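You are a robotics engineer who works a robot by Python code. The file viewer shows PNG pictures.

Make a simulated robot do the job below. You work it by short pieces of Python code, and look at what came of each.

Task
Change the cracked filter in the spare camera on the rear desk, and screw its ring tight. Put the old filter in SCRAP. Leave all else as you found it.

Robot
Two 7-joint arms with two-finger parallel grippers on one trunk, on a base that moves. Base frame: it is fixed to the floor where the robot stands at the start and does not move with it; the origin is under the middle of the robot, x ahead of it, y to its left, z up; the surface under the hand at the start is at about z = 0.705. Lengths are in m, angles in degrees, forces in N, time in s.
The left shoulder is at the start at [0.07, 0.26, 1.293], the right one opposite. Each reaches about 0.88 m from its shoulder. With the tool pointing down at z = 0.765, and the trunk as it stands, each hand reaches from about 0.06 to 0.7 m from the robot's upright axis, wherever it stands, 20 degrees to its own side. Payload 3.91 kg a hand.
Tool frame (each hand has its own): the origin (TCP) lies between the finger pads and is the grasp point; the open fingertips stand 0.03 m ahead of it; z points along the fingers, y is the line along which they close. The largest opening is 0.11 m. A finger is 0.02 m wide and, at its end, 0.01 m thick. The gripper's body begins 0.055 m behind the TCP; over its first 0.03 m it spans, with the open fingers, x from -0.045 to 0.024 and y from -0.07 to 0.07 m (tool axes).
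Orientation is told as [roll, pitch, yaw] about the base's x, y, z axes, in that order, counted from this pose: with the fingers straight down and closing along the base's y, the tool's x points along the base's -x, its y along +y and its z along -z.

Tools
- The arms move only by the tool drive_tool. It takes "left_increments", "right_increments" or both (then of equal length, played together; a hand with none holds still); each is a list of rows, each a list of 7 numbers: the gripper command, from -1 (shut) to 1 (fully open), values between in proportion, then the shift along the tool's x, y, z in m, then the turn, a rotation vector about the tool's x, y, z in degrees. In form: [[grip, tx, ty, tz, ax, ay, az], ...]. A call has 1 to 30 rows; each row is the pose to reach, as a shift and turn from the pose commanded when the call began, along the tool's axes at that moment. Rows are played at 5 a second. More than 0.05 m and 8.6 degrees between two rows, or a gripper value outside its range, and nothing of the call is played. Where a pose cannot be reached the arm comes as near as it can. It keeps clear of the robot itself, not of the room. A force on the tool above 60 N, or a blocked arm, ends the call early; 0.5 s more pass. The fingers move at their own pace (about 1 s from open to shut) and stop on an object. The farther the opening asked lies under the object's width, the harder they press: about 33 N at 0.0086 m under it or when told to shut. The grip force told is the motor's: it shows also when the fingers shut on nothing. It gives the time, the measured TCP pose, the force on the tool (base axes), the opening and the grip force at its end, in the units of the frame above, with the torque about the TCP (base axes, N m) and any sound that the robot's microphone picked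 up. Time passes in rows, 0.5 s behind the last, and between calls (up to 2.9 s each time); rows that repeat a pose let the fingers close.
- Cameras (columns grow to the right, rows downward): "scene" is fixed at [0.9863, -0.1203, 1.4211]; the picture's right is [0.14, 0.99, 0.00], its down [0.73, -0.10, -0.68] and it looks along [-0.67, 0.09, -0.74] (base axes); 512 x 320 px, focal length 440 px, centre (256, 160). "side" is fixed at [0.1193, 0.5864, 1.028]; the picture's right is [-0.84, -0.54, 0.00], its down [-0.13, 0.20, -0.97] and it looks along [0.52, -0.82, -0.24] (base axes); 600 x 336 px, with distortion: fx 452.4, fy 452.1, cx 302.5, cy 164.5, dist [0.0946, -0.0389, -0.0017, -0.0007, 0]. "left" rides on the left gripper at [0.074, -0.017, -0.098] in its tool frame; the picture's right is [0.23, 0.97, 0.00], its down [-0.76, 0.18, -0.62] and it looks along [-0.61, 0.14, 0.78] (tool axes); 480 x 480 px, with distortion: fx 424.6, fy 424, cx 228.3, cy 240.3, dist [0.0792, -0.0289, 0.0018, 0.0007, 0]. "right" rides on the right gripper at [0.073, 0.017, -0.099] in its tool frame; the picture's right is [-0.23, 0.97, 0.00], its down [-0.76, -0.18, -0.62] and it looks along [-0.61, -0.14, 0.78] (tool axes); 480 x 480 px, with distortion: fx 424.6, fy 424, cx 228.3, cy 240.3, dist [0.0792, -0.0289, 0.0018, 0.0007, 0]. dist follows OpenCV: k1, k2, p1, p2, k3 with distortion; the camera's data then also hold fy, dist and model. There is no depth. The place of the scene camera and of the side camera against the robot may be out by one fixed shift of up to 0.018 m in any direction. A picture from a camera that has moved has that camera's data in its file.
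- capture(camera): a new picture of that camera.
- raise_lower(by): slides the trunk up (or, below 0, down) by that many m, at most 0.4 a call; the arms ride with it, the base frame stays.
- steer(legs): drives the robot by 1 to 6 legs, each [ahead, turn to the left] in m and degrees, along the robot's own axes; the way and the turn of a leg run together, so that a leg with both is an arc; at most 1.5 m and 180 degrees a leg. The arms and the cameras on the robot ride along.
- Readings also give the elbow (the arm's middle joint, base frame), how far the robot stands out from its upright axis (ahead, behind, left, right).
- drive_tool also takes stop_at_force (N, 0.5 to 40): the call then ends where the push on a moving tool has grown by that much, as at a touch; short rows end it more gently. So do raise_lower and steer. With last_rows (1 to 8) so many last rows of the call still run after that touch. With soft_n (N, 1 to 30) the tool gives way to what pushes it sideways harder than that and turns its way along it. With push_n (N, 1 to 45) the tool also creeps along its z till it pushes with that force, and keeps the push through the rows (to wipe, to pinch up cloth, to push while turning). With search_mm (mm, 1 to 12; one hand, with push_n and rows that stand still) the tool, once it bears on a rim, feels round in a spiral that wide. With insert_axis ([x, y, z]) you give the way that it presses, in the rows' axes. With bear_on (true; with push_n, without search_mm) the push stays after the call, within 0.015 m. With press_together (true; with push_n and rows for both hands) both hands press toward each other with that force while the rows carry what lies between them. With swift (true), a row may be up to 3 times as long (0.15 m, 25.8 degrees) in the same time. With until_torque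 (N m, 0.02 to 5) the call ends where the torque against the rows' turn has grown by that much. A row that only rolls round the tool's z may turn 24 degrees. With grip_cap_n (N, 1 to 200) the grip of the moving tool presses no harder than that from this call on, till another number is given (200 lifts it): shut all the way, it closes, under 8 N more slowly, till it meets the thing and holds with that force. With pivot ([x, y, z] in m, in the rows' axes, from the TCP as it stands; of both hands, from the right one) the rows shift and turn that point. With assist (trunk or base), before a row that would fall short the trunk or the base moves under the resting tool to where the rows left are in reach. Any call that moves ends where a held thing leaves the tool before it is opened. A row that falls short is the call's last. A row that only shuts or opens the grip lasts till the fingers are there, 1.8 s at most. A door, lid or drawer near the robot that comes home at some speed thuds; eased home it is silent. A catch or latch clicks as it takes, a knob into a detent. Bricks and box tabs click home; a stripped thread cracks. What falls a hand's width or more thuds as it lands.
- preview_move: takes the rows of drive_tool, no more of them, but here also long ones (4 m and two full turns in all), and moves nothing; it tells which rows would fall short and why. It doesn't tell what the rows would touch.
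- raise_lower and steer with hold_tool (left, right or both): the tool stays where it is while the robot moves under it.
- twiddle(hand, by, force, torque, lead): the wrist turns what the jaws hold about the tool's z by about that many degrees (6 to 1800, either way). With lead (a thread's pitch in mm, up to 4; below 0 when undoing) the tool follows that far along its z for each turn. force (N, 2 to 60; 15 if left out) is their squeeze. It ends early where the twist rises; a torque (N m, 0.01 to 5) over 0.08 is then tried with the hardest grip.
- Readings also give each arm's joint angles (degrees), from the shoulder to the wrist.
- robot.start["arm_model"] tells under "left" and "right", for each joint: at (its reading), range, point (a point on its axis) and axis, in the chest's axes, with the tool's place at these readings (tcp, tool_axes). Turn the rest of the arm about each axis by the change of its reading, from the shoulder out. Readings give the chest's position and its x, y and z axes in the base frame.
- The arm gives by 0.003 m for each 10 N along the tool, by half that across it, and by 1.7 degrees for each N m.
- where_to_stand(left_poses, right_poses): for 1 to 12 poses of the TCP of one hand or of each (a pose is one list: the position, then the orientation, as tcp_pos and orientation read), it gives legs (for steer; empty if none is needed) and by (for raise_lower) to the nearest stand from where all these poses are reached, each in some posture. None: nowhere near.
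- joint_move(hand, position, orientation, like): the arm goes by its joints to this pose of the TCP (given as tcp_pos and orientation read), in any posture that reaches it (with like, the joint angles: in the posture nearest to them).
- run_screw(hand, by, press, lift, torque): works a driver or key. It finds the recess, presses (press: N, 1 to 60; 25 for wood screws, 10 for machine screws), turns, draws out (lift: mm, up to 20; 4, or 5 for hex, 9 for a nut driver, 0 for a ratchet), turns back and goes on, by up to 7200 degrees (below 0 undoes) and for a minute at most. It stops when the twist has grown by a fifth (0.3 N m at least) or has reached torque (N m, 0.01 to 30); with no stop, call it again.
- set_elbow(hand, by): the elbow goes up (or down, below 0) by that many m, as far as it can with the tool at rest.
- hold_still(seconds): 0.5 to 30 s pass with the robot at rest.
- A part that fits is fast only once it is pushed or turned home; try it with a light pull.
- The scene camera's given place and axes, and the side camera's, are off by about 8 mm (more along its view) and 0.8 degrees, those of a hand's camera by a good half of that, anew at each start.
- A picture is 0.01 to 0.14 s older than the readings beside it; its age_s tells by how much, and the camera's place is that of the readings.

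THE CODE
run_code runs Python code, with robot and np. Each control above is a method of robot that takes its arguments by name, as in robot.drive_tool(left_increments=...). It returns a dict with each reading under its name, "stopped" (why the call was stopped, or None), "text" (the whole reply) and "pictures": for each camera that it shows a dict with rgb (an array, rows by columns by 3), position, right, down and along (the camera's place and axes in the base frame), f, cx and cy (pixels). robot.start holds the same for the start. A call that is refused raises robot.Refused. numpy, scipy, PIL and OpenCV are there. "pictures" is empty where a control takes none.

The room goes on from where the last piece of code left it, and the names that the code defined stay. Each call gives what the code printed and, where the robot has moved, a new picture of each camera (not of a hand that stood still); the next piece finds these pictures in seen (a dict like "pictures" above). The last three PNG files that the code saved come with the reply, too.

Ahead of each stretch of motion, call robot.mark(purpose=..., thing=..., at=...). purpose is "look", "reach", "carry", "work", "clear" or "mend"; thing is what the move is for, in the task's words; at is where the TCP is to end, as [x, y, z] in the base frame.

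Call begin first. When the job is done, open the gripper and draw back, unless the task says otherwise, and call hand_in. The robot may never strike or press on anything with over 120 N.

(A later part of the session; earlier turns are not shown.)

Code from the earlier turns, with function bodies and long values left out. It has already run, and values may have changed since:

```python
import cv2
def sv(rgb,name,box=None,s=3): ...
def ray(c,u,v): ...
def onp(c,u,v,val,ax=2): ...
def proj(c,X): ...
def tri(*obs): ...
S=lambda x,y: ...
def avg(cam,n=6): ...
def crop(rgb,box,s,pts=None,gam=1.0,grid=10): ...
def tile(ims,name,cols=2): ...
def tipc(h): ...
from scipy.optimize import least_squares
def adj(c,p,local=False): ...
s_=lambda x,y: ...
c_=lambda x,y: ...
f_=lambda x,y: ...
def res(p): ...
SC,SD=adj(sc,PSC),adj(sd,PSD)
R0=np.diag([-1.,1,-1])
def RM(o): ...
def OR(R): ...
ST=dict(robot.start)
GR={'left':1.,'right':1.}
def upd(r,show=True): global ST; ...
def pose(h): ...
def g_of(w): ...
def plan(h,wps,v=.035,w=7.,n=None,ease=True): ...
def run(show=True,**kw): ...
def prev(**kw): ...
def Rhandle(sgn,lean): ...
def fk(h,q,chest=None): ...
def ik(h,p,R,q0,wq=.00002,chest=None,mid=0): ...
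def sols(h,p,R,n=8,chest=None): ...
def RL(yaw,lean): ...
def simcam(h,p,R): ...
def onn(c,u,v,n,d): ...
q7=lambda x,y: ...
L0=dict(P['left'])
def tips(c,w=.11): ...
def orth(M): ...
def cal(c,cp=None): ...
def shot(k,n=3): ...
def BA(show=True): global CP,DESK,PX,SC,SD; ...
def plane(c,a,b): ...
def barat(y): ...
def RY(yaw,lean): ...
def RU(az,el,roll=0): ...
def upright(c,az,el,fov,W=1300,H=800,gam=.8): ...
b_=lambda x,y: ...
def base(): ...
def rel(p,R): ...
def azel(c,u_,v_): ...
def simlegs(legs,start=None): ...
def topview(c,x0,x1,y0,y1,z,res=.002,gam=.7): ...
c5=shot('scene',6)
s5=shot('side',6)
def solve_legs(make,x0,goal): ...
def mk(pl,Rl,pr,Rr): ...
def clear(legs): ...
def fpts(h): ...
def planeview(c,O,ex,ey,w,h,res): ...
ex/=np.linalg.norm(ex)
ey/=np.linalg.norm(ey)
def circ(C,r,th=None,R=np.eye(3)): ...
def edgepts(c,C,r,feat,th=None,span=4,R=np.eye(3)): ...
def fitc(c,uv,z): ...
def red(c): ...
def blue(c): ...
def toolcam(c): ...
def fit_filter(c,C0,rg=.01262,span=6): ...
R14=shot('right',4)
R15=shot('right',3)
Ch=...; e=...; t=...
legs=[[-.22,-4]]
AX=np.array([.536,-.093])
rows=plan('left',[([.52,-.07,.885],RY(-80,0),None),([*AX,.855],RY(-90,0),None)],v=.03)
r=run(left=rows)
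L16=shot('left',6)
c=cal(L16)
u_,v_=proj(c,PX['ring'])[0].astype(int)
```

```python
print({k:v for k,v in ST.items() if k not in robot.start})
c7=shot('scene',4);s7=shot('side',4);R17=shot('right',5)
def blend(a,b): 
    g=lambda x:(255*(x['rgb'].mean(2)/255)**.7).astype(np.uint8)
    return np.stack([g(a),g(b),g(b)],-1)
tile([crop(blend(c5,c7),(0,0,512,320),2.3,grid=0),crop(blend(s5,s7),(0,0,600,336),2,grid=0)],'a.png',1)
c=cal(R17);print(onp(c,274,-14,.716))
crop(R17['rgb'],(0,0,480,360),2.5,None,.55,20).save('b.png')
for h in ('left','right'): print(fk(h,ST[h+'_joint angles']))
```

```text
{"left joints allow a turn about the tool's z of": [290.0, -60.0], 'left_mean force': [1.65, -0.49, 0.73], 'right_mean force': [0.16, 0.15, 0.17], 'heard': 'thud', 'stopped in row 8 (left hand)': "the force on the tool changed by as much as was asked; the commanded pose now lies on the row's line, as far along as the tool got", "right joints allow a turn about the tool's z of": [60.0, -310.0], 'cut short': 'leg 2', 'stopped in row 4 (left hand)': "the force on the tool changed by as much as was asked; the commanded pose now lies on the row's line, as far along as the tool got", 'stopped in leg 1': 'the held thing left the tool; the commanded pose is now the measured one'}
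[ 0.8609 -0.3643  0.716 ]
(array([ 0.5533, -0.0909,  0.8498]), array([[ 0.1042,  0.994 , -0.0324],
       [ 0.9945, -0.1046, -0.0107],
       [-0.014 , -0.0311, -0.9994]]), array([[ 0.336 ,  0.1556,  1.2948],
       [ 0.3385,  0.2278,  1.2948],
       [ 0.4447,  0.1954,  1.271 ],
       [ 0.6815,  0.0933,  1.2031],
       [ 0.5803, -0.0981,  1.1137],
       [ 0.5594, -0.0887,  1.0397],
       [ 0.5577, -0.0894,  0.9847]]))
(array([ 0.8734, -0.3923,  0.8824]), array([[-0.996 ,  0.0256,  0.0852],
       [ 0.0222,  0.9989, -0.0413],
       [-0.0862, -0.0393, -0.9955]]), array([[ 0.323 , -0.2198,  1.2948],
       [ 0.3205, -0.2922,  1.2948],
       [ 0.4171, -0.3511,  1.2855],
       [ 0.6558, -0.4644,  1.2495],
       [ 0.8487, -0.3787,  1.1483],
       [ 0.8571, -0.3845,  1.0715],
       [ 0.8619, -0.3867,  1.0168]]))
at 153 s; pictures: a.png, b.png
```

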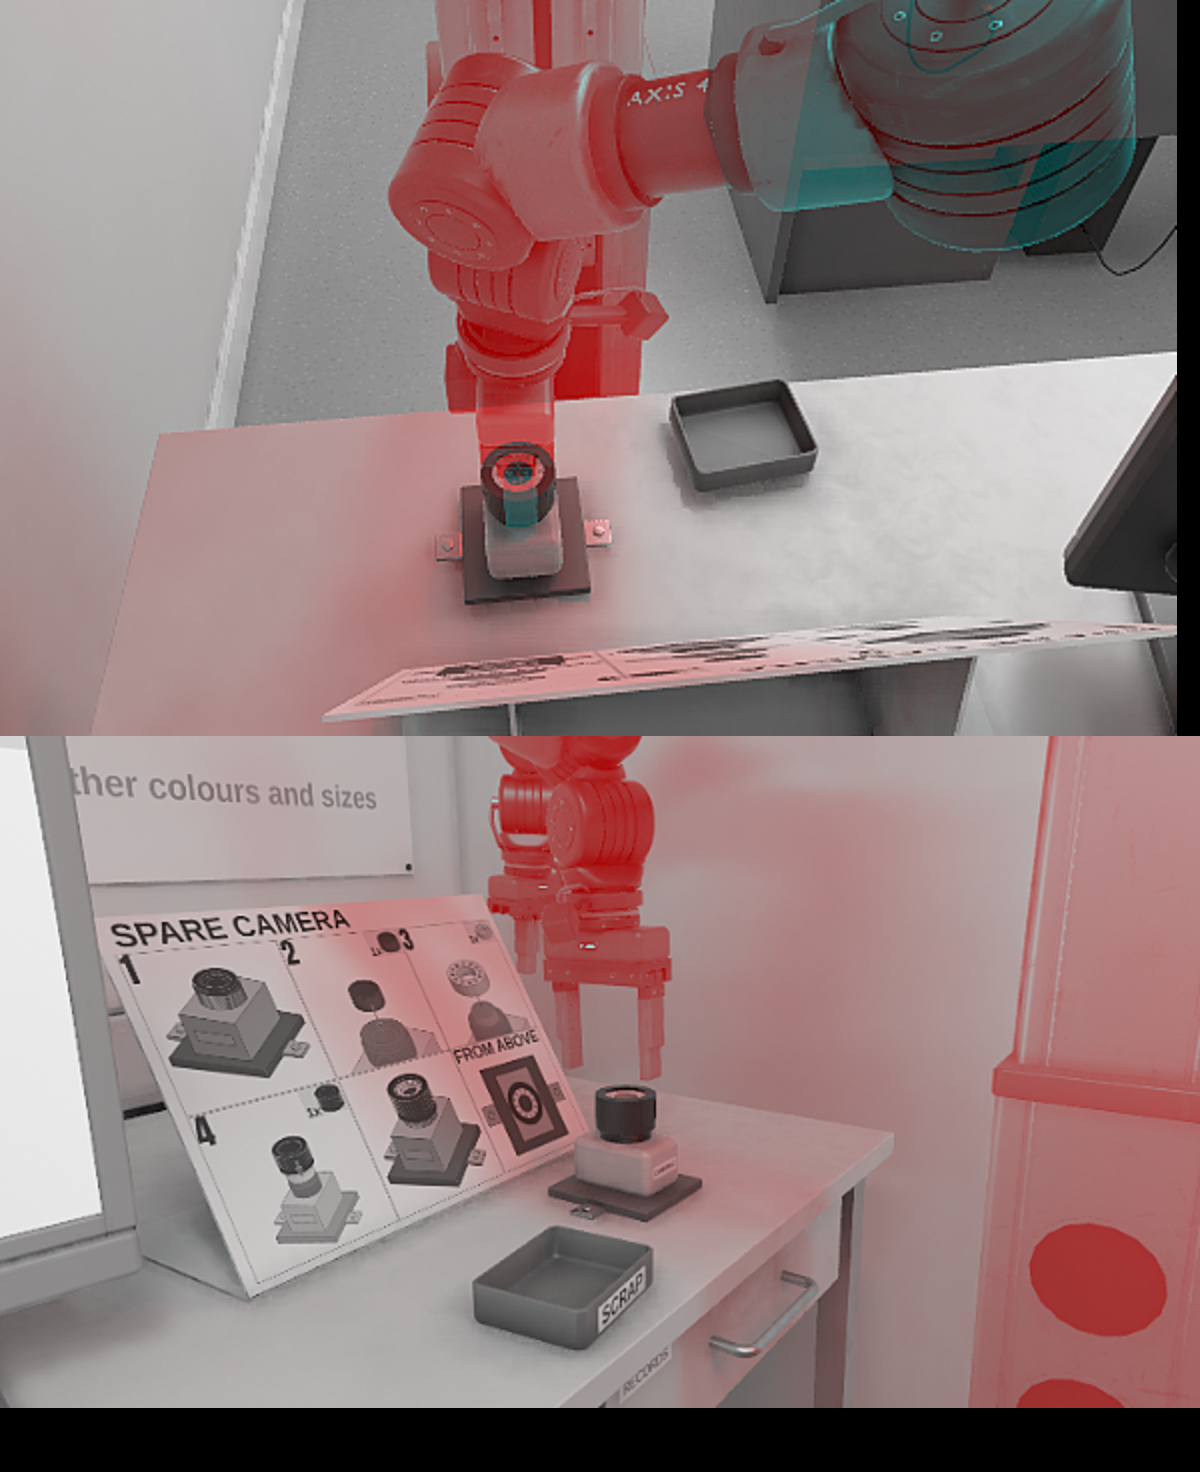

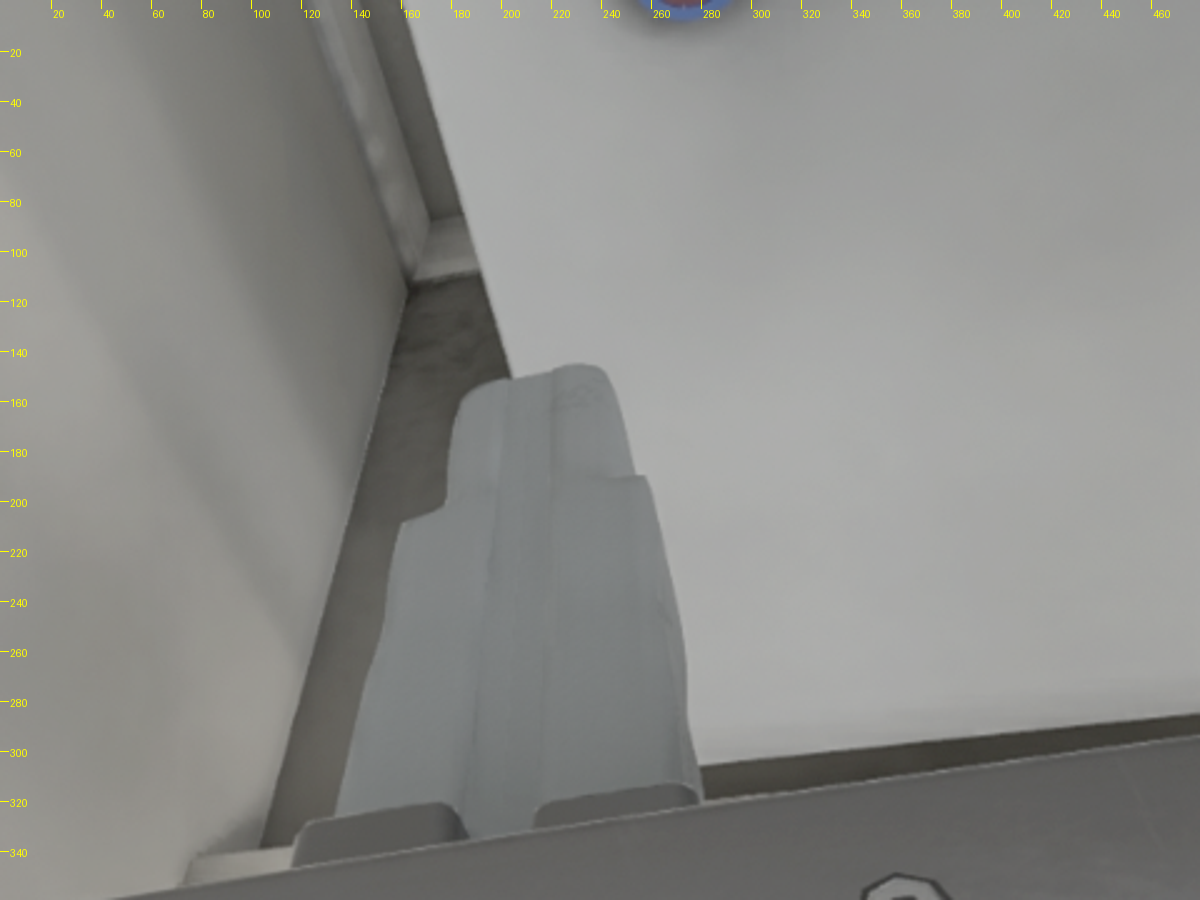

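```python
ST.pop('heard')
robot.mark(purpose='mend',thing='new filter (fell on the desk)',at=[.861,-.364,.737])
rr=plan('right',[([.862,-.368,.81],RY(10,0),g_of(.046)),([.860,-.364,.772],RY(10,0),None)],n=8)
rl=plan('left',[([.56,-.06,.91],RY(-85,0),None)],n=8)
prev(left=rl,right=rr)
r=run(left=rl,right=rr)
R18=shot('right',6);c=cal(R18)
C,e=fit_filter(c,[.861,-.364,.7155],span=14);print(C,e)
u_,v_=proj(c,C)[0].astype(int)
crop(R18['rgb'],(u_-100,v_-70,u_+100,v_+70),6,proj(c,circ(C,.015)),.7).save('a.png')
```

```text
every row is in reach
time_s: 155.1
left_tcp_pos: [0.5624, -0.0604, 0.9079]
left_orientation: [0.1, 0.0, -84.8]
left_force: [-0.6, 0.1, -0.4]
left_wrist_torque: [0.03, -0.02, 0.01]
left_width: 0.0795
left_finger_force: 0.0
left_joint angles: [86.8, -12.1, -114.6, 115.0, -69.4, -12.8, 132.7]
left_elbow: [0.697, 0.1069, 1.2609]
right_tcp_pos: [0.8616, -0.3655, 0.7735]
right_orientation: [-0.3, -0.1, 9.4]
right_force: [0.3, -0.1, 0.0]
right_wrist_torque: [0.0, 0.03, 0.0]
right_width: 0.0461
right_finger_force: 0.1
right_joint angles: [73.3, 18.3, -122.4, 44.6, -51.2, 12.8, 114.3]
right_elbow: [0.6639, -0.3992, 1.1735]
left joints allow a turn about the tool's z of: [310.0, -40.0]
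right joints allow a turn about the tool's z of: [330.0, -300.0]
trunk travel left (down, up): [-0.805, 0.135]
robot x, y, heading: [0.258, -0.0287, -1.7]
stands out: [0.666, 0.284, 0.328, 0.434]
chest position: [0.2601, -0.0297, 1.2942]
chest axes: [[0.9994, -0.0346, -0.0003], [0.0346, 0.9994, 0.0], [0.0003, 0.0, 1.0]]
[ 0.8567 -0.3638  0.7165] 6.12035995635734e-05
at 155 s; pictures: scene, right, left, side, a.png
```

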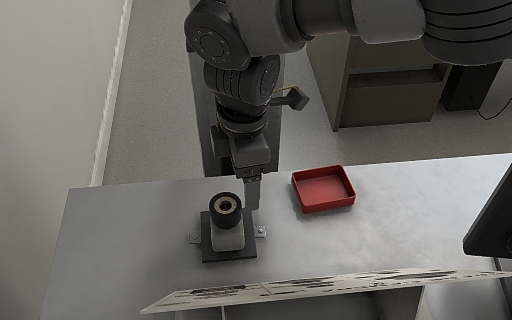

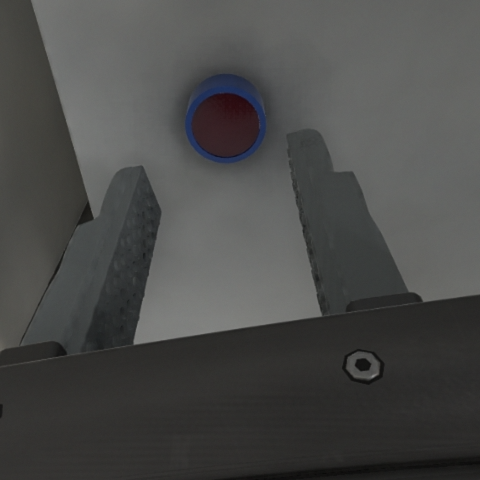

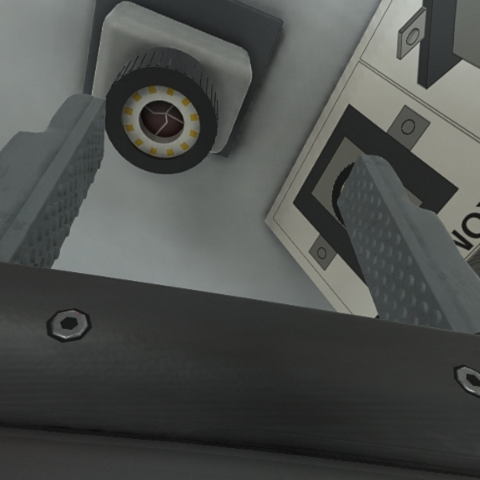

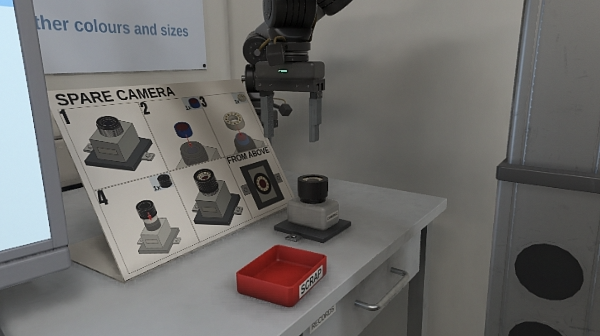

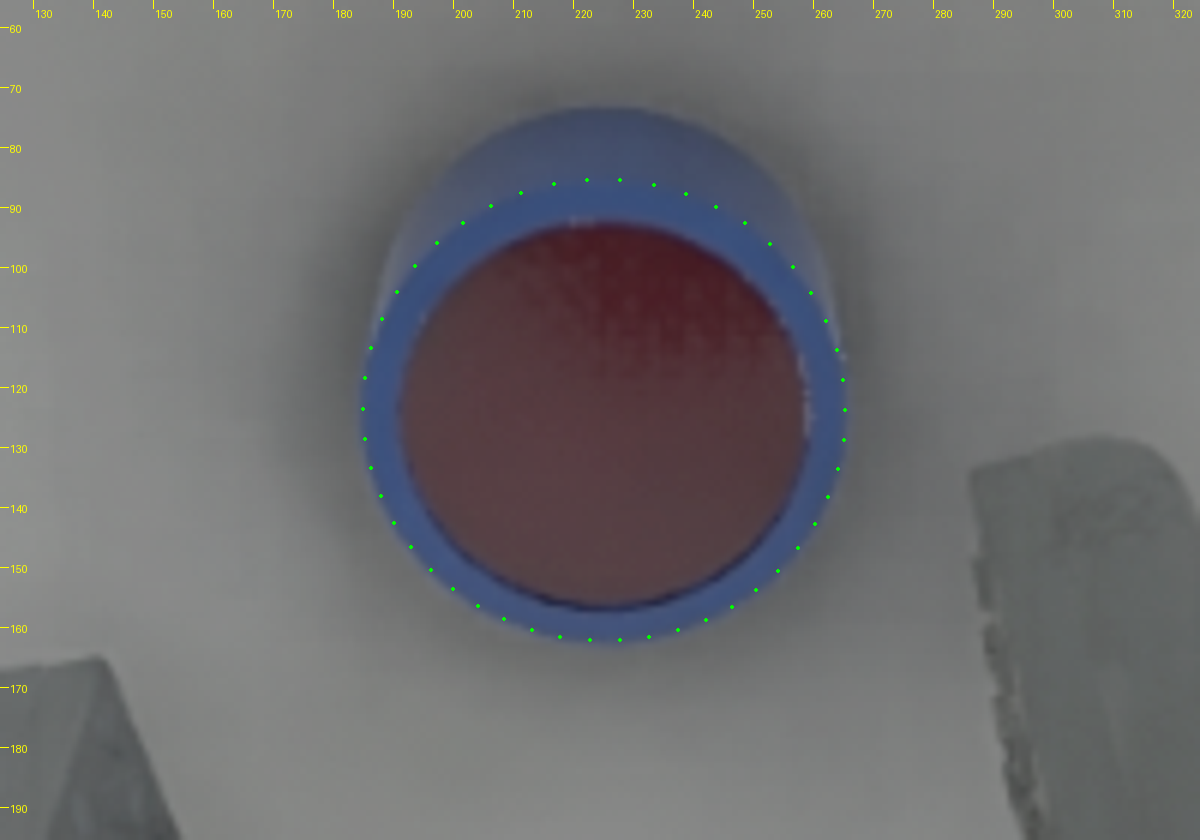

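```python
robot.mark(purpose='mend',thing='new filter',at=[C[0],C[1],C[2]+.02])
r=run(right=plan('right',[([C[0],C[1]+.0005,C[2]+.04],RY(10,0),None),([C[0],C[1]+.0005,C[2]+.0198],None,None)],n=7,ease=False),stop_at_force=6,show=False);print(r['stopped'],r['right_tcp_pos'],r['right_orientation'])
Ch,e=fit_filter(toolcam(shot('right',2)),[0,0,-.02],span=10);print(Ch)
if not r['stopped'] and np.abs(Ch-[0,-.0005,-.02]).max()<.003:
    d=(Ch-[0,-.0005,-.0198])*[-1,1,-1]
    r=run(right=[[GR['right'],*d,0,0,0],[-1,*d,0,0,0]],grip_cap_n=28,show=False);print(r['stopped'],r['right_tcp_pos'],r['right_width'],r['right_finger_force'],r['right_force'])
    print(fit_filter(toolcam(shot('right',2)),[0,0,-.02]))
    if .025<r['right_width']<.032:
        robot.mark(purpose='carry',thing='new filter',at=[.85,-.335,.79])
        r=run(right=plan('right',[([C[0],C[1]+.005,.765],None,None),([.85,-.33,.79],None,None)],v=.018))
        R16=shot('right',4);t=toolcam(R16);Ch,e=fit_filter(t,[0,0,-.02]);print(Ch,e)
```

```text
None [0.857, -0.3621, 0.7359] [0.3, -0.4, 10.4]
[-0.0002 -0.002  -0.0209]
None [0.8587, -0.3636, 0.735] 0.0286 25.5 [0.0, 0.0, 0.7]
(array([-0.0008, -0.0006, -0.02  ]), np.float64(9.021347796511932e-05))
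time_s: 159.8
left_tcp_pos: [0.5623, -0.0604, 0.9076]
left_orientation: [0.0, 0.1, -84.8]
left_force: [0.0, 0.2, 0.4]
left_wrist_torque: [-0.02, 0.01, -0.01]
left_width: 0.0795
left_finger_force: 0.0
left_joint angles: [86.7, -12.1, -114.6, 114.9, -69.4, -12.7, 132.6]
left_elbow: [0.6981, 0.1069, 1.2637]
right_tcp_pos: [0.851, -0.3313, 0.7887]
right_orientation: [0.3, -0.4, 10.4]
right_force: [-0.2, 0.4, 0.0]
right_wrist_torque: [0.0, 0.0, 0.01]
right_width: 0.0286
right_finger_force: 26.1
right_joint angles: [74.8, 19.6, -117.4, 53.4, -54.7, 6.6, 117.1]
right_elbow: [0.6652, -0.4034, 1.1845]
right joints allow a turn about the tool's z of: [330.0, -310.0]
trunk travel left (down, up): [-0.805, 0.135]
robot x, y, heading: [0.258, -0.0287, -1.7]
stands out: [0.656, 0.284, 0.328, 0.443]
chest position: [0.2595, -0.0301, 1.2936]
chest axes: [[0.9994, -0.0346, -0.0002], [0.0346, 0.9994, 0.0], [0.0002, 0.0, 1.0]]
[-0.0008 -0.0006 -0.0199] 7.125831726245875e-05
at 160 s; pictures: scene, right, side
```

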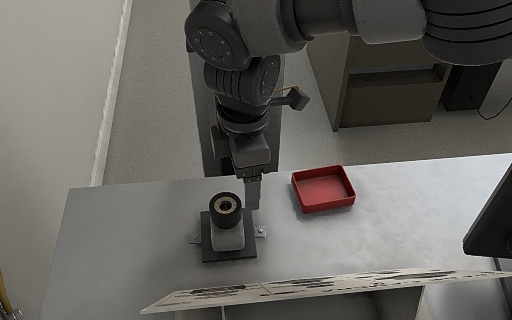

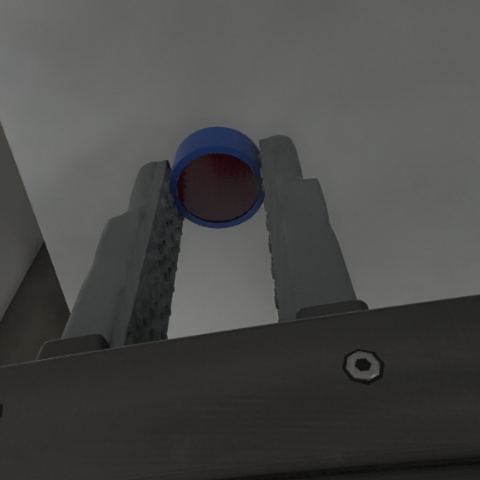

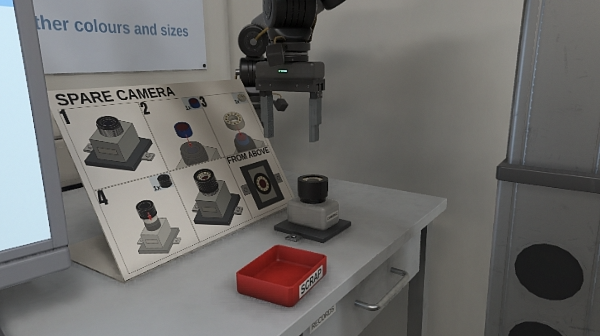

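```python
L17=shot('left',5)
robot.mark(purpose='carry',thing='new filter',at=[.67,-.326,.79])
r=upd(robot.steer(legs=[[-.18,0]],hold_tool='left'))
if r['right_width']>.02: print(fit_filter(toolcam(shot('right',3)),[0,0,-.02]))
```

```text
time_s: 163.9
left_tcp_pos: [0.5598, -0.0613, 0.9081]
left_orientation: [0.0, 0.0, -85.0]
left_force: [-0.1, 0.0, -0.9]
left_wrist_torque: [0.01, -0.01, -0.02]
left_width: 0.0795
left_finger_force: 0.1
left_joint angles: [89.7, -7.1, -116.8, 82.2, -63.5, 3.2, 97.3]
left_elbow: [0.5264, 0.1441, 1.2805]
right_tcp_pos: [0.6686, -0.3265, 0.7888]
right_orientation: [0.3, -0.3, 10.2]
right_force: [0.1, 0.9, -0.7]
right_wrist_torque: [0.01, 0.02, 0.0]
right_width: 0.0286
right_finger_force: 26.4
right_joint angles: [75.3, 19.5, -118.9, 53.8, -53.8, 7.3, 118.0]
right_elbow: [0.486, -0.3987, 1.1866]
trunk travel left (down, up): [-0.804, 0.136]
robot x, y, heading: [0.0752, -0.0293, -2.0]
stands out: [0.656, 0.284, 0.323, 0.443]
chest position: [0.0778, -0.0234, 1.2941]
chest axes: [[0.9994, -0.0359, -0.0004], [0.0359, 0.9994, 0.0002], [0.0004, -0.0002, 1.0]]
(array([-0.0007, -0.0006, -0.02  ]), np.float64(7.170855433016182e-05))
at 164 s; pictures: scene, right, side
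```

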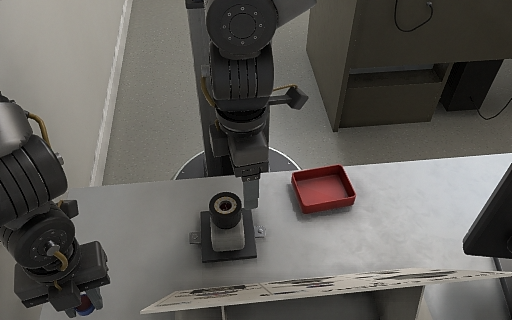

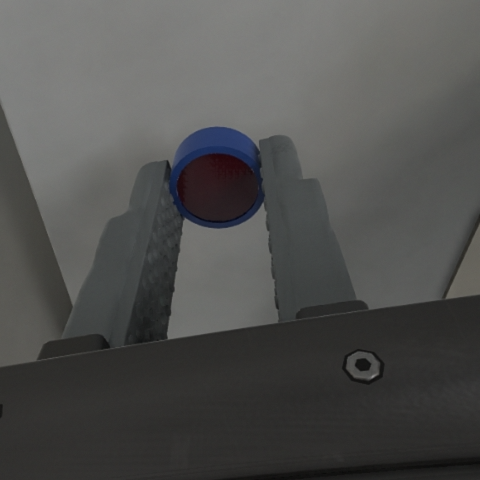

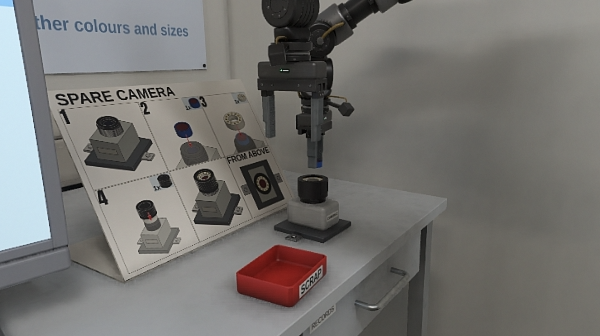

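```python
L18=shot('left',5);s8=shot('side',5)
def lum(c): return c['rgb'].astype(float).mean(2)
def far(c,C): d=np.array(C)[:2]-c['position'][:2];return np.arctan2(d[1],d[0])
def fit2(c,sets,z):
    Xs=[np.array([onp(c,*p,z) for p in uv]) for uv in sets];m=np.concatenate(Xs).mean(0)
    o=least_squares(lambda p:np.concatenate([np.hypot(X[:,0]-p[0],X[:,1]-p[1])-p[2+k] for k,X in enumerate(Xs)]),[m[0],m[1]]+[.02]*len(Xs),loss='soft_l1',f_scale=.0002)
    return o.x,np.median(np.abs(o.fun))
def fit_ring(c,C,span=6):
    C=np.array(C,float);ro,ri=.0277,.019
    for sp in (span,3):
        a=far(c,C)
        uo,_=edgepts(c,C,ro,-lum(c),a+np.radians(np.linspace(-65,65,30)),sp)
        ui,_=edgepts(c,C,ri,lum(c),a+np.radians(np.linspace(95,265,40)),sp)
        p,e=fit2(c,[uo,ui],C[2]);C[:2]=p[:2];ro,ri=p[2:]
    return C,ro,ri,e
ob=[]
for cc in (L16,L17,L18):
    c=cal(cc);res_=fit_ring(c,PX['ring']);print(res_,c['position']);ob.append((c,*proj(c,res_[0])[0]))
pts=np.concatenate([circ([*AX,z],rr_) for z,rr_ in ((.8017,.028),(.772,.0285),(.757,.024))])
tile([crop(s8['rgb'],(285,160,345,215),11,None,.45),crop(s8['rgb'],(285,160,345,215),11,proj(SD,pts),.45)],'a.png')
planeview(cal(L0),PX['shl']-.145*ey,ex,ey,.14,.14,.00014).save('b.png')
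```

```text
(array([ 0.5369, -0.0934,  0.8017]), np.float64(0.027793307386585545), np.float64(0.019375319857417993), np.float64(3.034502181860528e-05)) [ 0.5474 -0.025   0.9448]
(array([ 0.537 , -0.0932,  0.8017]), np.float64(0.027714121724554577), np.float64(0.01929929013192493), np.float64(3.438945153834416e-05)) [0.5411 0.001  1.003 ]
(array([ 0.5373, -0.0931,  0.8017]), np.float64(0.027749358517064095), np.float64(0.019326100673881807), np.float64(5.168456324830713e-05)) [0.5388 0.0004 1.0033]
at 164 s; pictures: a.png, b.png
```

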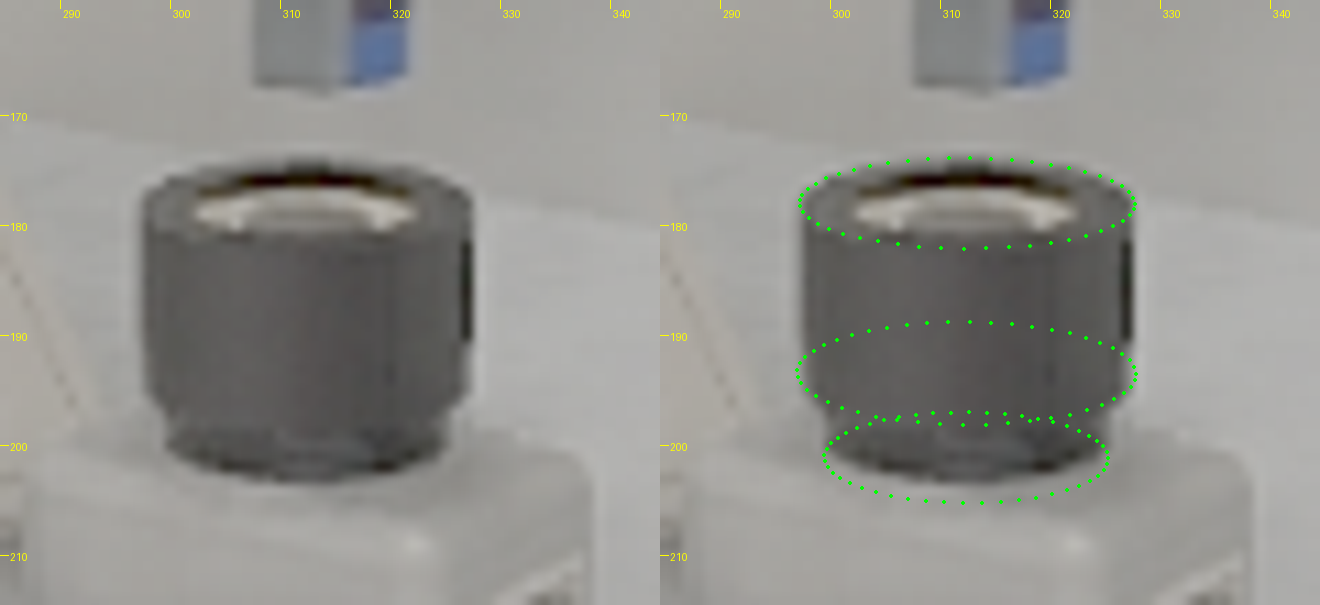

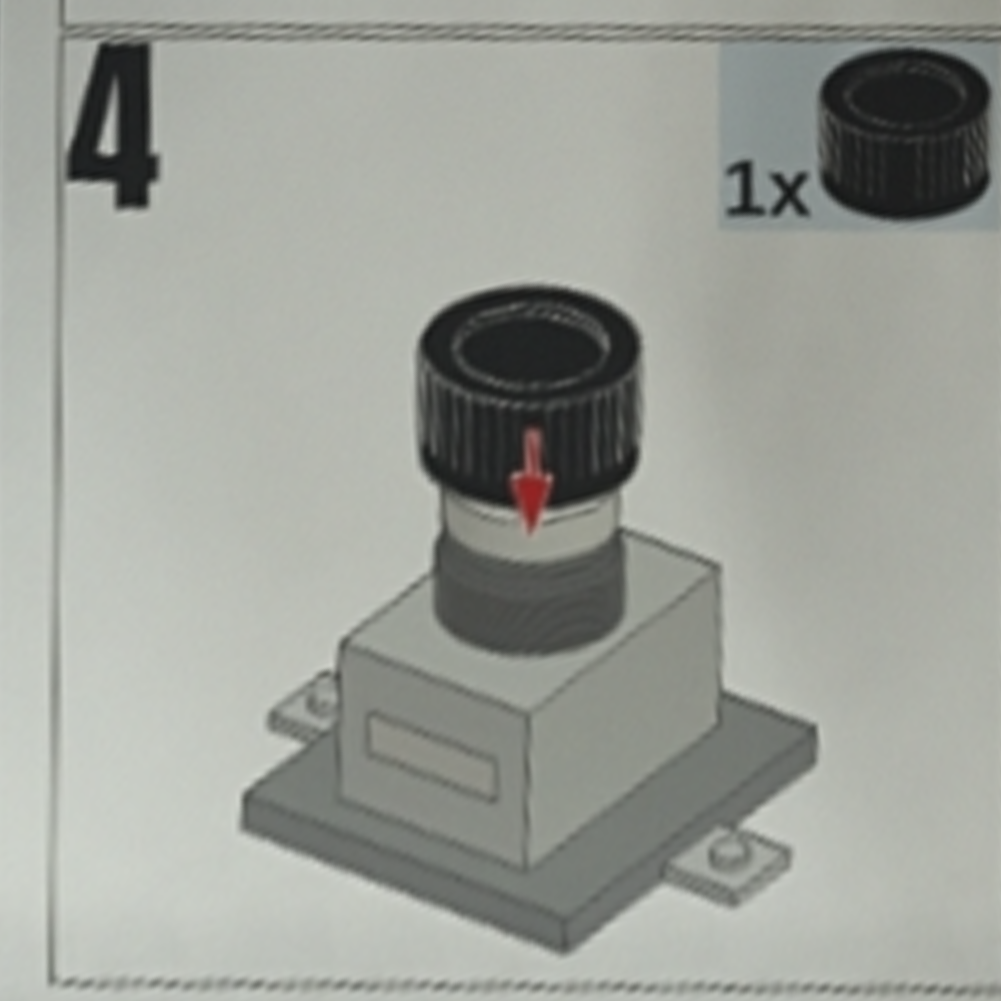

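```python
AX=np.array([.537,-.0932])
def brief(r,h='left'):
    print(r['time_s'],r['stopped'],r.get('heard'),r[h+'_tcp_pos'],r[h+'_orientation'],'F',r.get(h+'_mean force',r[h+'_force']),'T',r[h+'_wrist_torque'],'w',r[h+'_width'],r[h+'_finger_force'],'J7',r[h+'_joint angles'][6],'rw',r['right_width'])
robot.mark(purpose='reach',thing="spare camera's ring",at=[*AX,.8095])
rows=plan('left',[([*AX,.85],RY(-130,0),g_of(.072)),([*AX,.8095],RY(-140,0),None)],v=.018);prev(left=rows)
r=run(left=rows,show=False);brief(r)
L19=shot('left',3);t=toolcam(L19);res_=fit_ring(t,[0,0,.8017-r['left_tcp_pos'][2]],10);print(res_)
crop(L19['rgb'],(100,60,380,320),4,proj(t,circ(res_[0],.0277)),.6).save('a.png')
if not r['stopped'] and np.abs(res_[0][:2]).max()<.004:
    d=[-res_[0][0],res_[0][1],0]
    r=run(left=[[GR['left'],*d,0,0,0],[-1,*d,0,0,0]],grip_cap_n=200,show=False);brief(r)
    L20=shot('left',3)
    robot.mark(purpose='work',thing="spare camera's ring (unscrew)",at=[*AX,.815])
    r=run(left=[[-1,0,0,0,0,0,-a] for a in (1.5,3,4.5)],until_torque=2.0,show=False);brief(r)
    L21=shot('left',3)
    tile([crop(c['rgb'],(100,60,380,320),2.4,None,.5) for c in (L20,L21)],'b.png')
```

```text
every row is in reach
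166.7 None None [0.5347, -0.0929, 0.8116] [-0.1, 0.0, -139.7] F [-0.5, 0.4, -0.4] T [-0.01, 0.02, -0.02] w 0.0735 0.1 J7 36.0 rw 0.0286
(array([-0.0007,  0.0013, -0.0099]), np.float64(0.02769151330537673), np.float64(0.01926280585573986), np.float64(2.2886429073418896e-05))
167.9 None None [0.5363, -0.0935, 0.8111] [-0.2, 0.0, -139.7] F [-0.6, 1.2, 0.7] T [-0.01, -0.01, 0.02] w 0.0552 33.1 J7 35.6 rw 0.0286
168.8 None None [0.5364, -0.0935, 0.8111] [-0.2, -0.1, -136.3] F [-1.7, 2.5, 2.9] T [-0.01, 0.02, -0.29] w 0.0552 32.4 J7 38.4 rw 0.0286
at 169 s; pictures: scene, left, side, a.png, b.png
```

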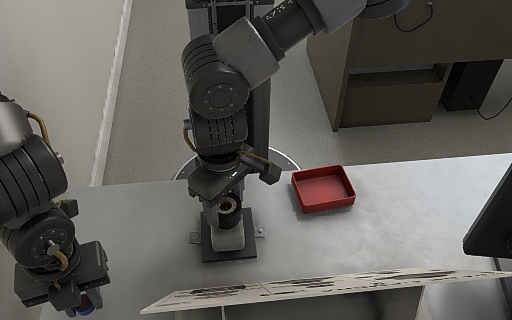

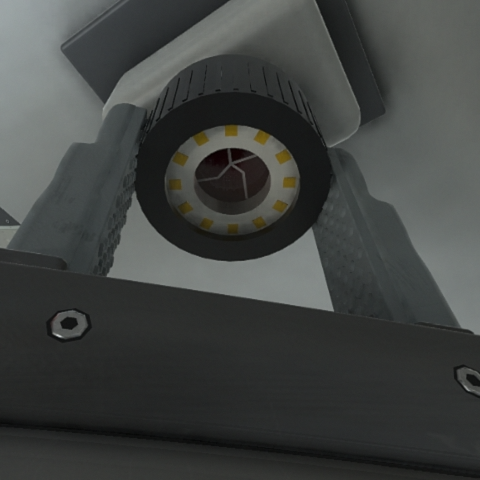

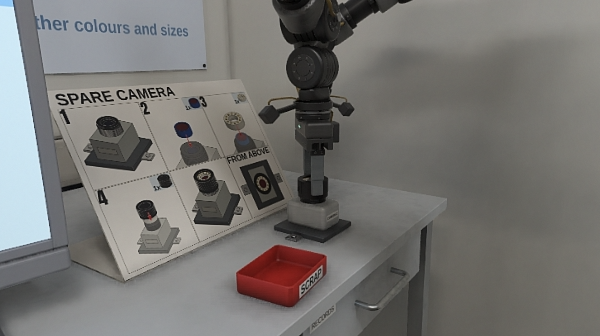

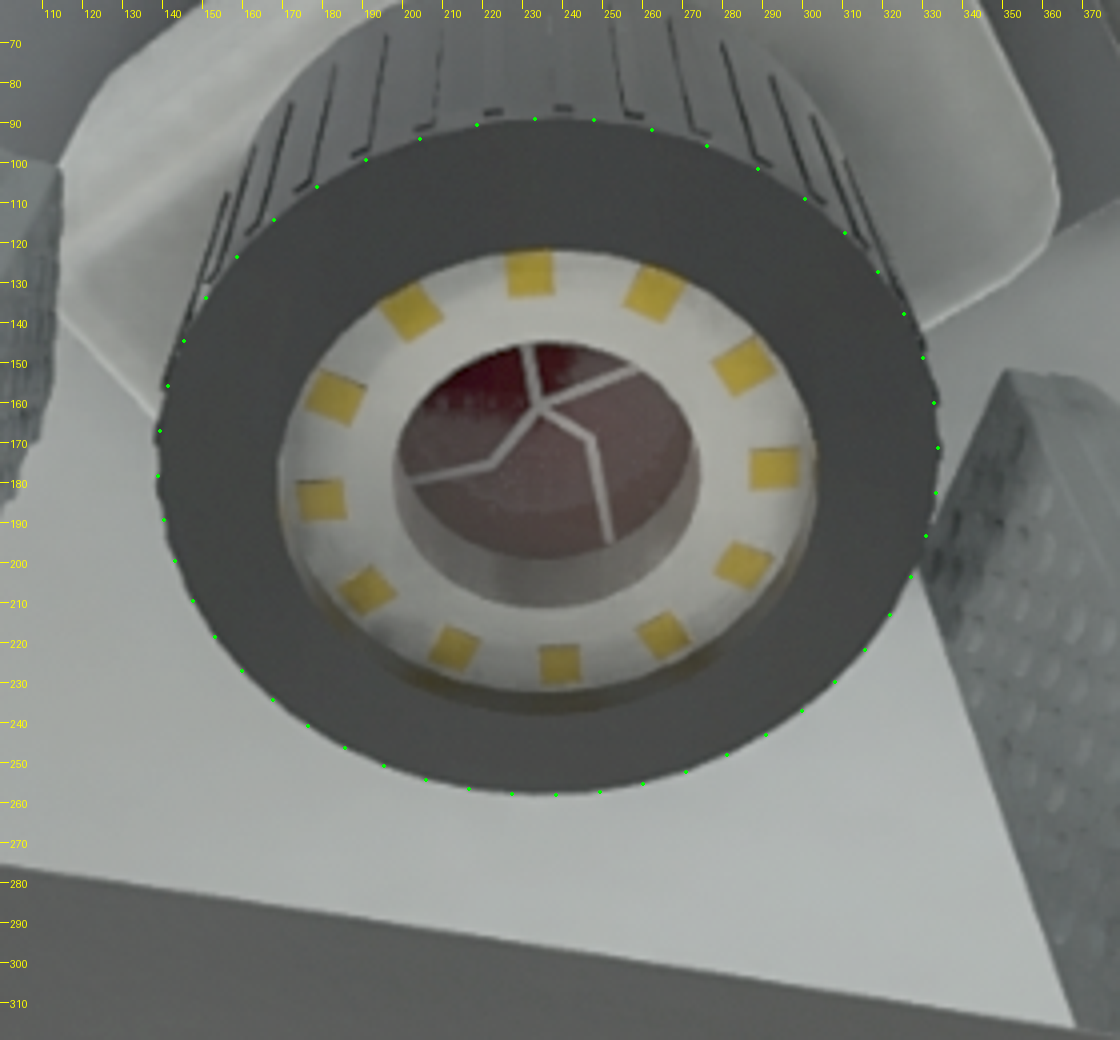

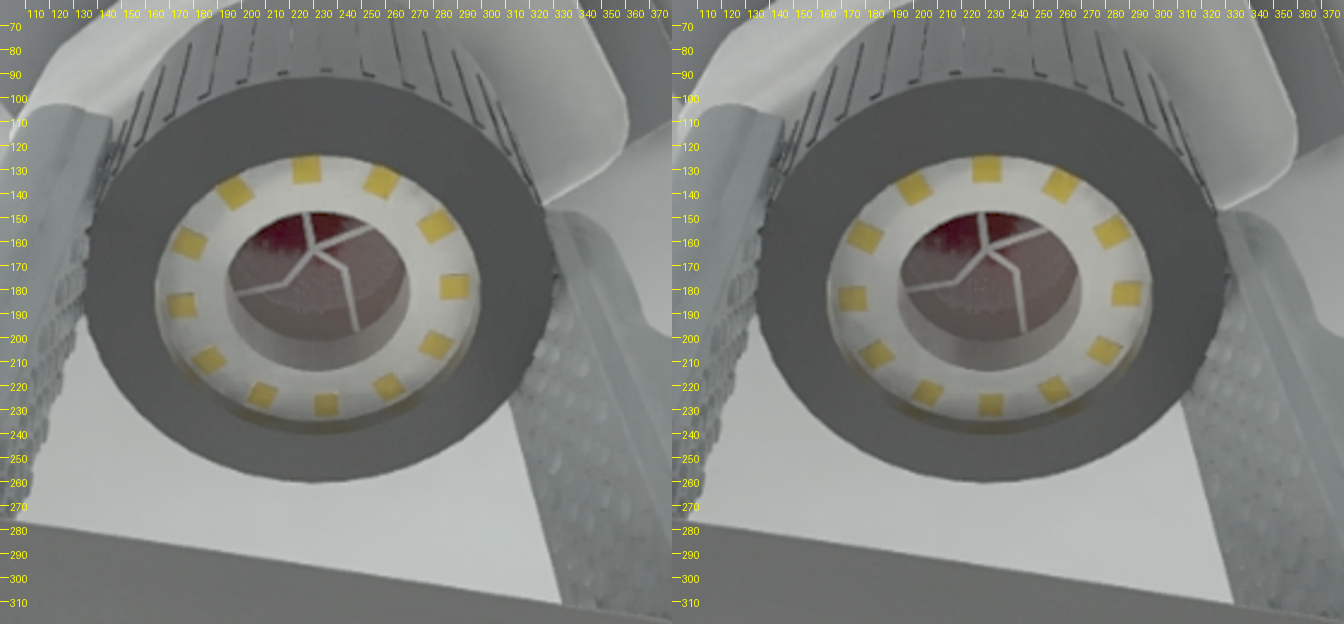

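```python
r=upd(robot.twiddle(hand='left',by=-1080,force=20,torque=.8,lead=-2))
s9=shot('side',4);L22=shot('left',3)
tile([crop(s9['rgb'],(280,150,350,215),9,None,.45),crop(L22['rgb'],(90,0,390,300),2,None,.5,20)],'a.png')
```

```text
time_s: 216.4
left_tcp_pos: [0.5379, -0.0949, 0.8223]
left_orientation: [-0.2, 0.2, -134.9]
left_force: [0.3, 0.5, -0.9]
left_wrist_torque: [0.01, -0.02, 0.0]
left_width: 0.0553
left_finger_force: 18.4
left_joint angles: [71.7, -11.2, -107.4, 65.5, -70.5, -10.8, 34.8]
left_elbow: [0.4956, 0.1218, 1.1685]
right_tcp_pos: [0.6684, -0.3258, 0.7895]
right_orientation: [0.3, -0.3, 10.3]
right_force: [-0.4, 0.2, 0.0]
right_wrist_torque: [0.0, 0.01, 0.0]
right_width: 0.0286
right_finger_force: 26.3
right_joint angles: [75.2, 19.5, -118.9, 53.8, -53.8, 7.3, 118.0]
right_elbow: [0.4846, -0.3998, 1.1866]
trunk travel left (down, up): [-0.804, 0.136]
robot x, y, heading: [0.0754, -0.0293, -2.0]
stands out: [0.656, 0.284, 0.327, 0.443]
chest position: [0.0771, -0.0232, 1.2932]
chest axes: [[0.9994, -0.0359, -0.0003], [0.0359, 0.9994, 0.0002], [0.0003, -0.0002, 1.0]]
fingers rolled: -1080.0
strokes: 8
stopped: it has come off its thread and is still held
at 216 s; pictures: scene, left, side, a.png
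```

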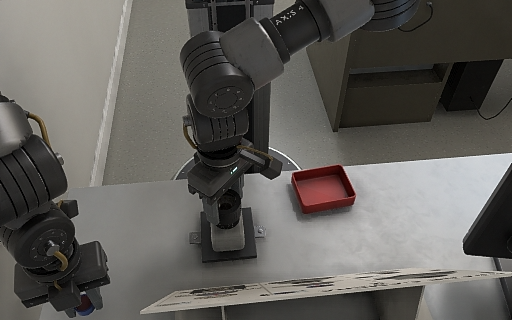

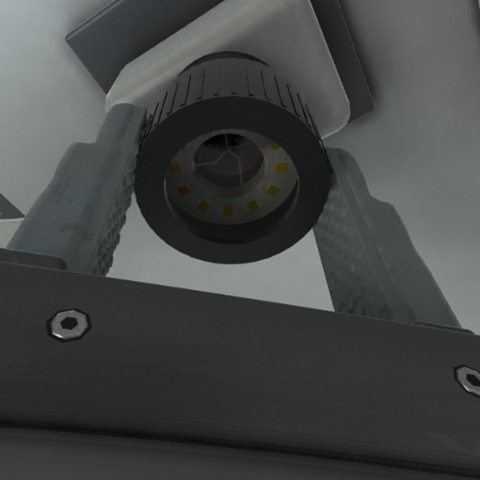

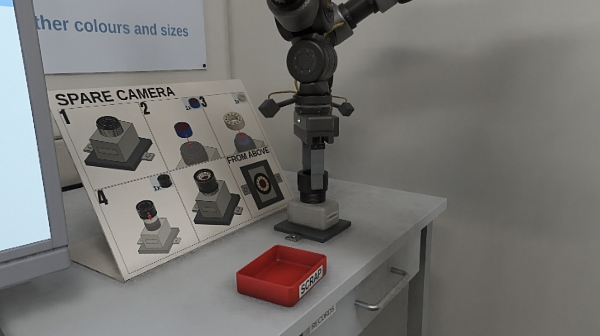

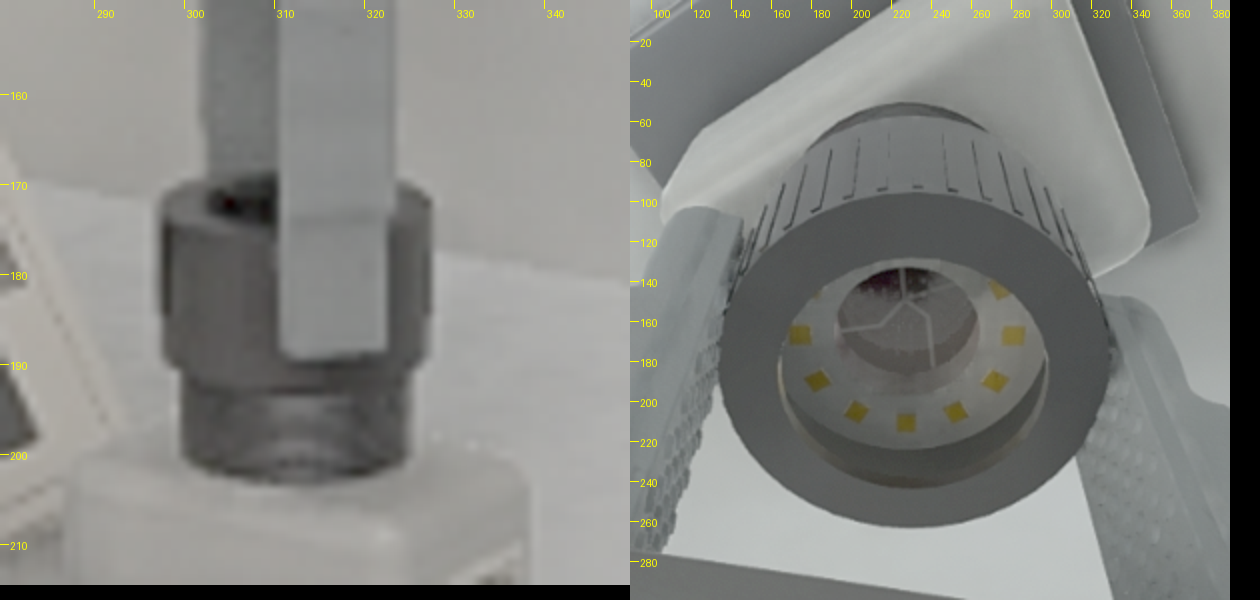

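```python
print('filter in hand',fit_filter(toolcam(shot('right',2)),[0,0,-.02]))
GR['left']=-1
p0,Ra=pose('left');RP=np.array([.572,.125])
robot.mark(purpose='carry',thing="spare camera's ring",at=[*RP,.745])
r=run(left=plan('left',[([.537,-.0938,.852],None,None)],n=6,ease=False),stop_at_force=6,show=False);brief(r)
s9=shot('side',3);crop(s9['rgb'],(280,135,350,215),9,None,.45).save('a.png')
if not r['stopped']:
    rows=plan('left',[([.545,-.03,.856],RY(-135,0),None),([.568,.09,.81],None,None),([*RP,.775],None,None),([*RP,.754],None,None)],v=.025);prev(left=rows)
    r=run(left=rows,show=False);brief(r)
    if not r['stopped']:
        r=run(left=[[-1,0,0,.002*k,0,0,0] for k in range(1,9)],stop_at_force=3,show=False);brief(r)
```

```text
filter in hand (array([-0.0006, -0.0007, -0.0202]), np.float64(7.494861739818122e-05))
218.0 None None [0.5355, -0.093, 0.8503] [-0.2, 0.2, -134.9] F [0.8, -0.6, -0.1] T [0.0, 0.02, -0.01] w 0.0552 32.2 J7 38.0 rw 0.0286
every row is in reach
221.2 None None [0.5722, 0.1236, 0.7546] [-0.3, 0.2, -134.9] F [-0.5, 0.0, -1.7] T [0.02, 0.0, 0.02] w 0.0552 32.4 J7 18.1 rw 0.0286
223.1 stopped in row 7 (left hand): the force on the tool changed by as much as was asked; the commanded pose now lies on the row's line, as far along as the tool got None [0.5719, 0.1262, 0.7446] [-0.2, 0.2, -134.9] F [-0.6, 0.0, -0.1] T [-0.02, 0.03, 0.01] w 0.0552 32.4 J7 16.8 rw 0.0286
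at 223 s; pictures: scene, left, side, a.png
```

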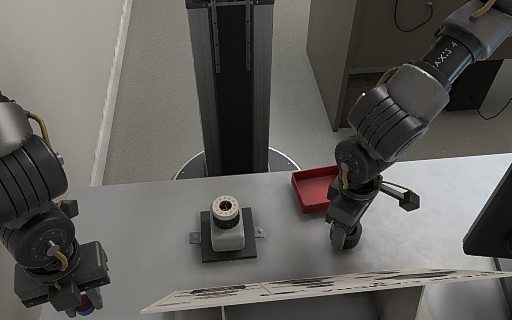

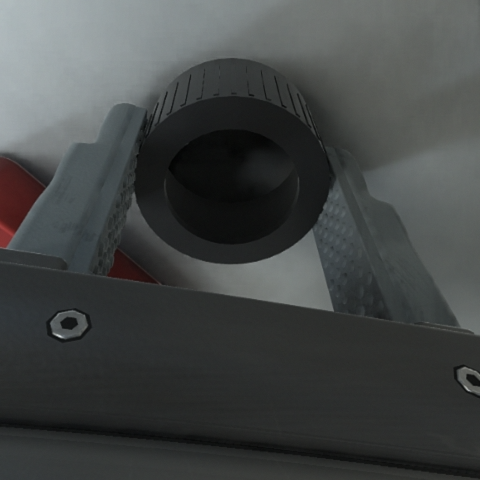

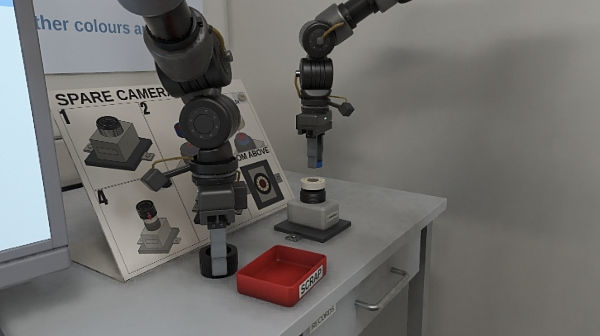

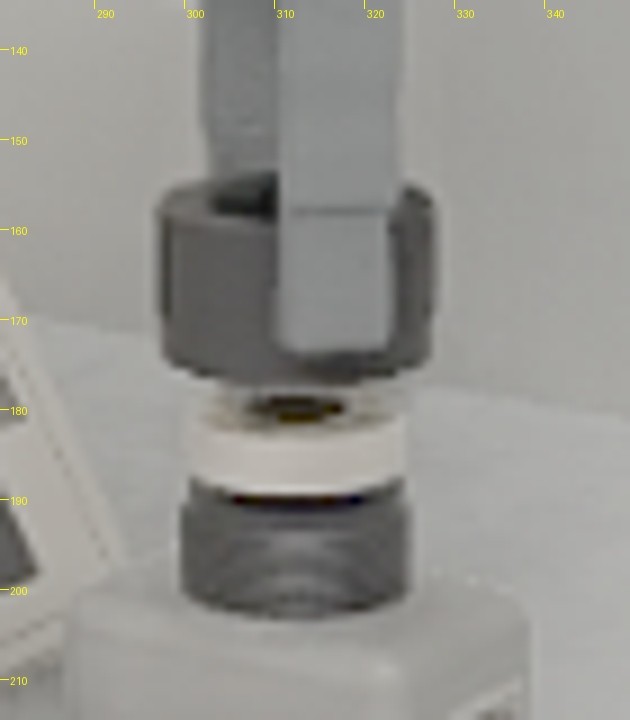

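```python
RingSet=pose('left');s10=shot('side',6);c10=shot('scene',6);L23=shot('left',3)
robot.mark(purpose='reach',thing='light ring',at=[*AX,.817])
g=g_of(.068);GR['left']=g;p0,Ra=pose('left')
rows=[[g,0,0,0,0,0,0]]*2+plan('left',[(p0+[0,0,.04],None,None),([.555,.04,.835],RY(-135,0),g_of(.06)),([.54,-.06,.85],None,None),([*AX,.84],None,None)],v=.028)
prev(left=rows);r=run(left=rows,show=False);brief(r)
L24=shot('left',5);c=cal(L24)
def fit_light(c,C,span=6):
    C=np.array(C,float);ro,ri=.0225,.0113
    for sp in (span,3):
        a=far(c,C)
        uo,_=edgepts(c,C,ro,red(c),a+np.radians(np.linspace(-70,70,30)),sp)
        ui,_=edgepts(c,C,ri,lum(c),a+np.radians(np.linspace(95,265,40)),sp)
        p,e=fit2(c,[uo,ui],C[2]);C[:2]=p[:2];ro,ri=p[2:]
    return C,ro,ri,e
from scipy import ndimage as ndi
def leds(c,C,rad=None):
    a=c['rgb'].astype(float);y=(a[...,0]+a[...,1]-2*a[...,2])/(a.sum(2)+1)
    m=np.zeros(y.shape,np.uint8);cv2.fillPoly(m,[proj(c,circ(C,.027)).astype(np.int32)],1)
    lab,n=ndi.label((y>.5*np.percentile(y[m>0],99))&(m>0));sz=ndi.sum(lab>0,lab,range(1,n+1))
    ids=[k+1 for k in np.argsort(-sz)[:12]];uv=np.array(ndi.center_of_mass(lab>0,lab,ids))[:,::-1]
    X,rr_,e=fitc(c,uv,C[2])
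    if rad: X=c['position']+(X-c['position'])*rad/rr_
    return X,rr_,e,uv
print(fit_light(c,[*AX,.798]),leds(c,[*AX,.7985])[:3],leds(cal(L18),[*AX,.7985])[:3])
crop(L24['rgb'],(110,10,360,240),4.5,proj(c,circ([*AX,.798],.0225)),.8).save('a.png')
pts=np.concatenate([circ([*AX,z],rr_) for z,rr_ in ((.798,.0225),(.786,.0225))])
tile([crop(s10['rgb'],(285,160,345,215),11,None,.55),crop(s10['rgb'],(285,160,345,215),11,proj(SD,pts),.55)],'b.png')
```

```text
every row is in reach
226.8 None None [0.5375, -0.0926, 0.8422] [0.3, 0.0, -134.9] F [0.1, 0.0, 0.0] T [-0.01, 0.01, -0.01] w 0.06 0.1 J7 37.2 rw 0.0286
(array([ 0.5355, -0.0966,  0.798 ]), np.float64(0.01926324520120215), np.float64(0.01352130936045996), np.float64(0.0003487929026865103)) (array([ 0.5356, -0.0929,  0.7985]), np.float64(0.01668616766542135), np.float64(1.677846929592705e-05)) (array([ 0.5373, -0.0931,  0.7985]), np.float64(0.016713310279643543), np.float64(4.6153669804368386e-05))
at 227 s; pictures: scene, left, side, a.png, b.png
```

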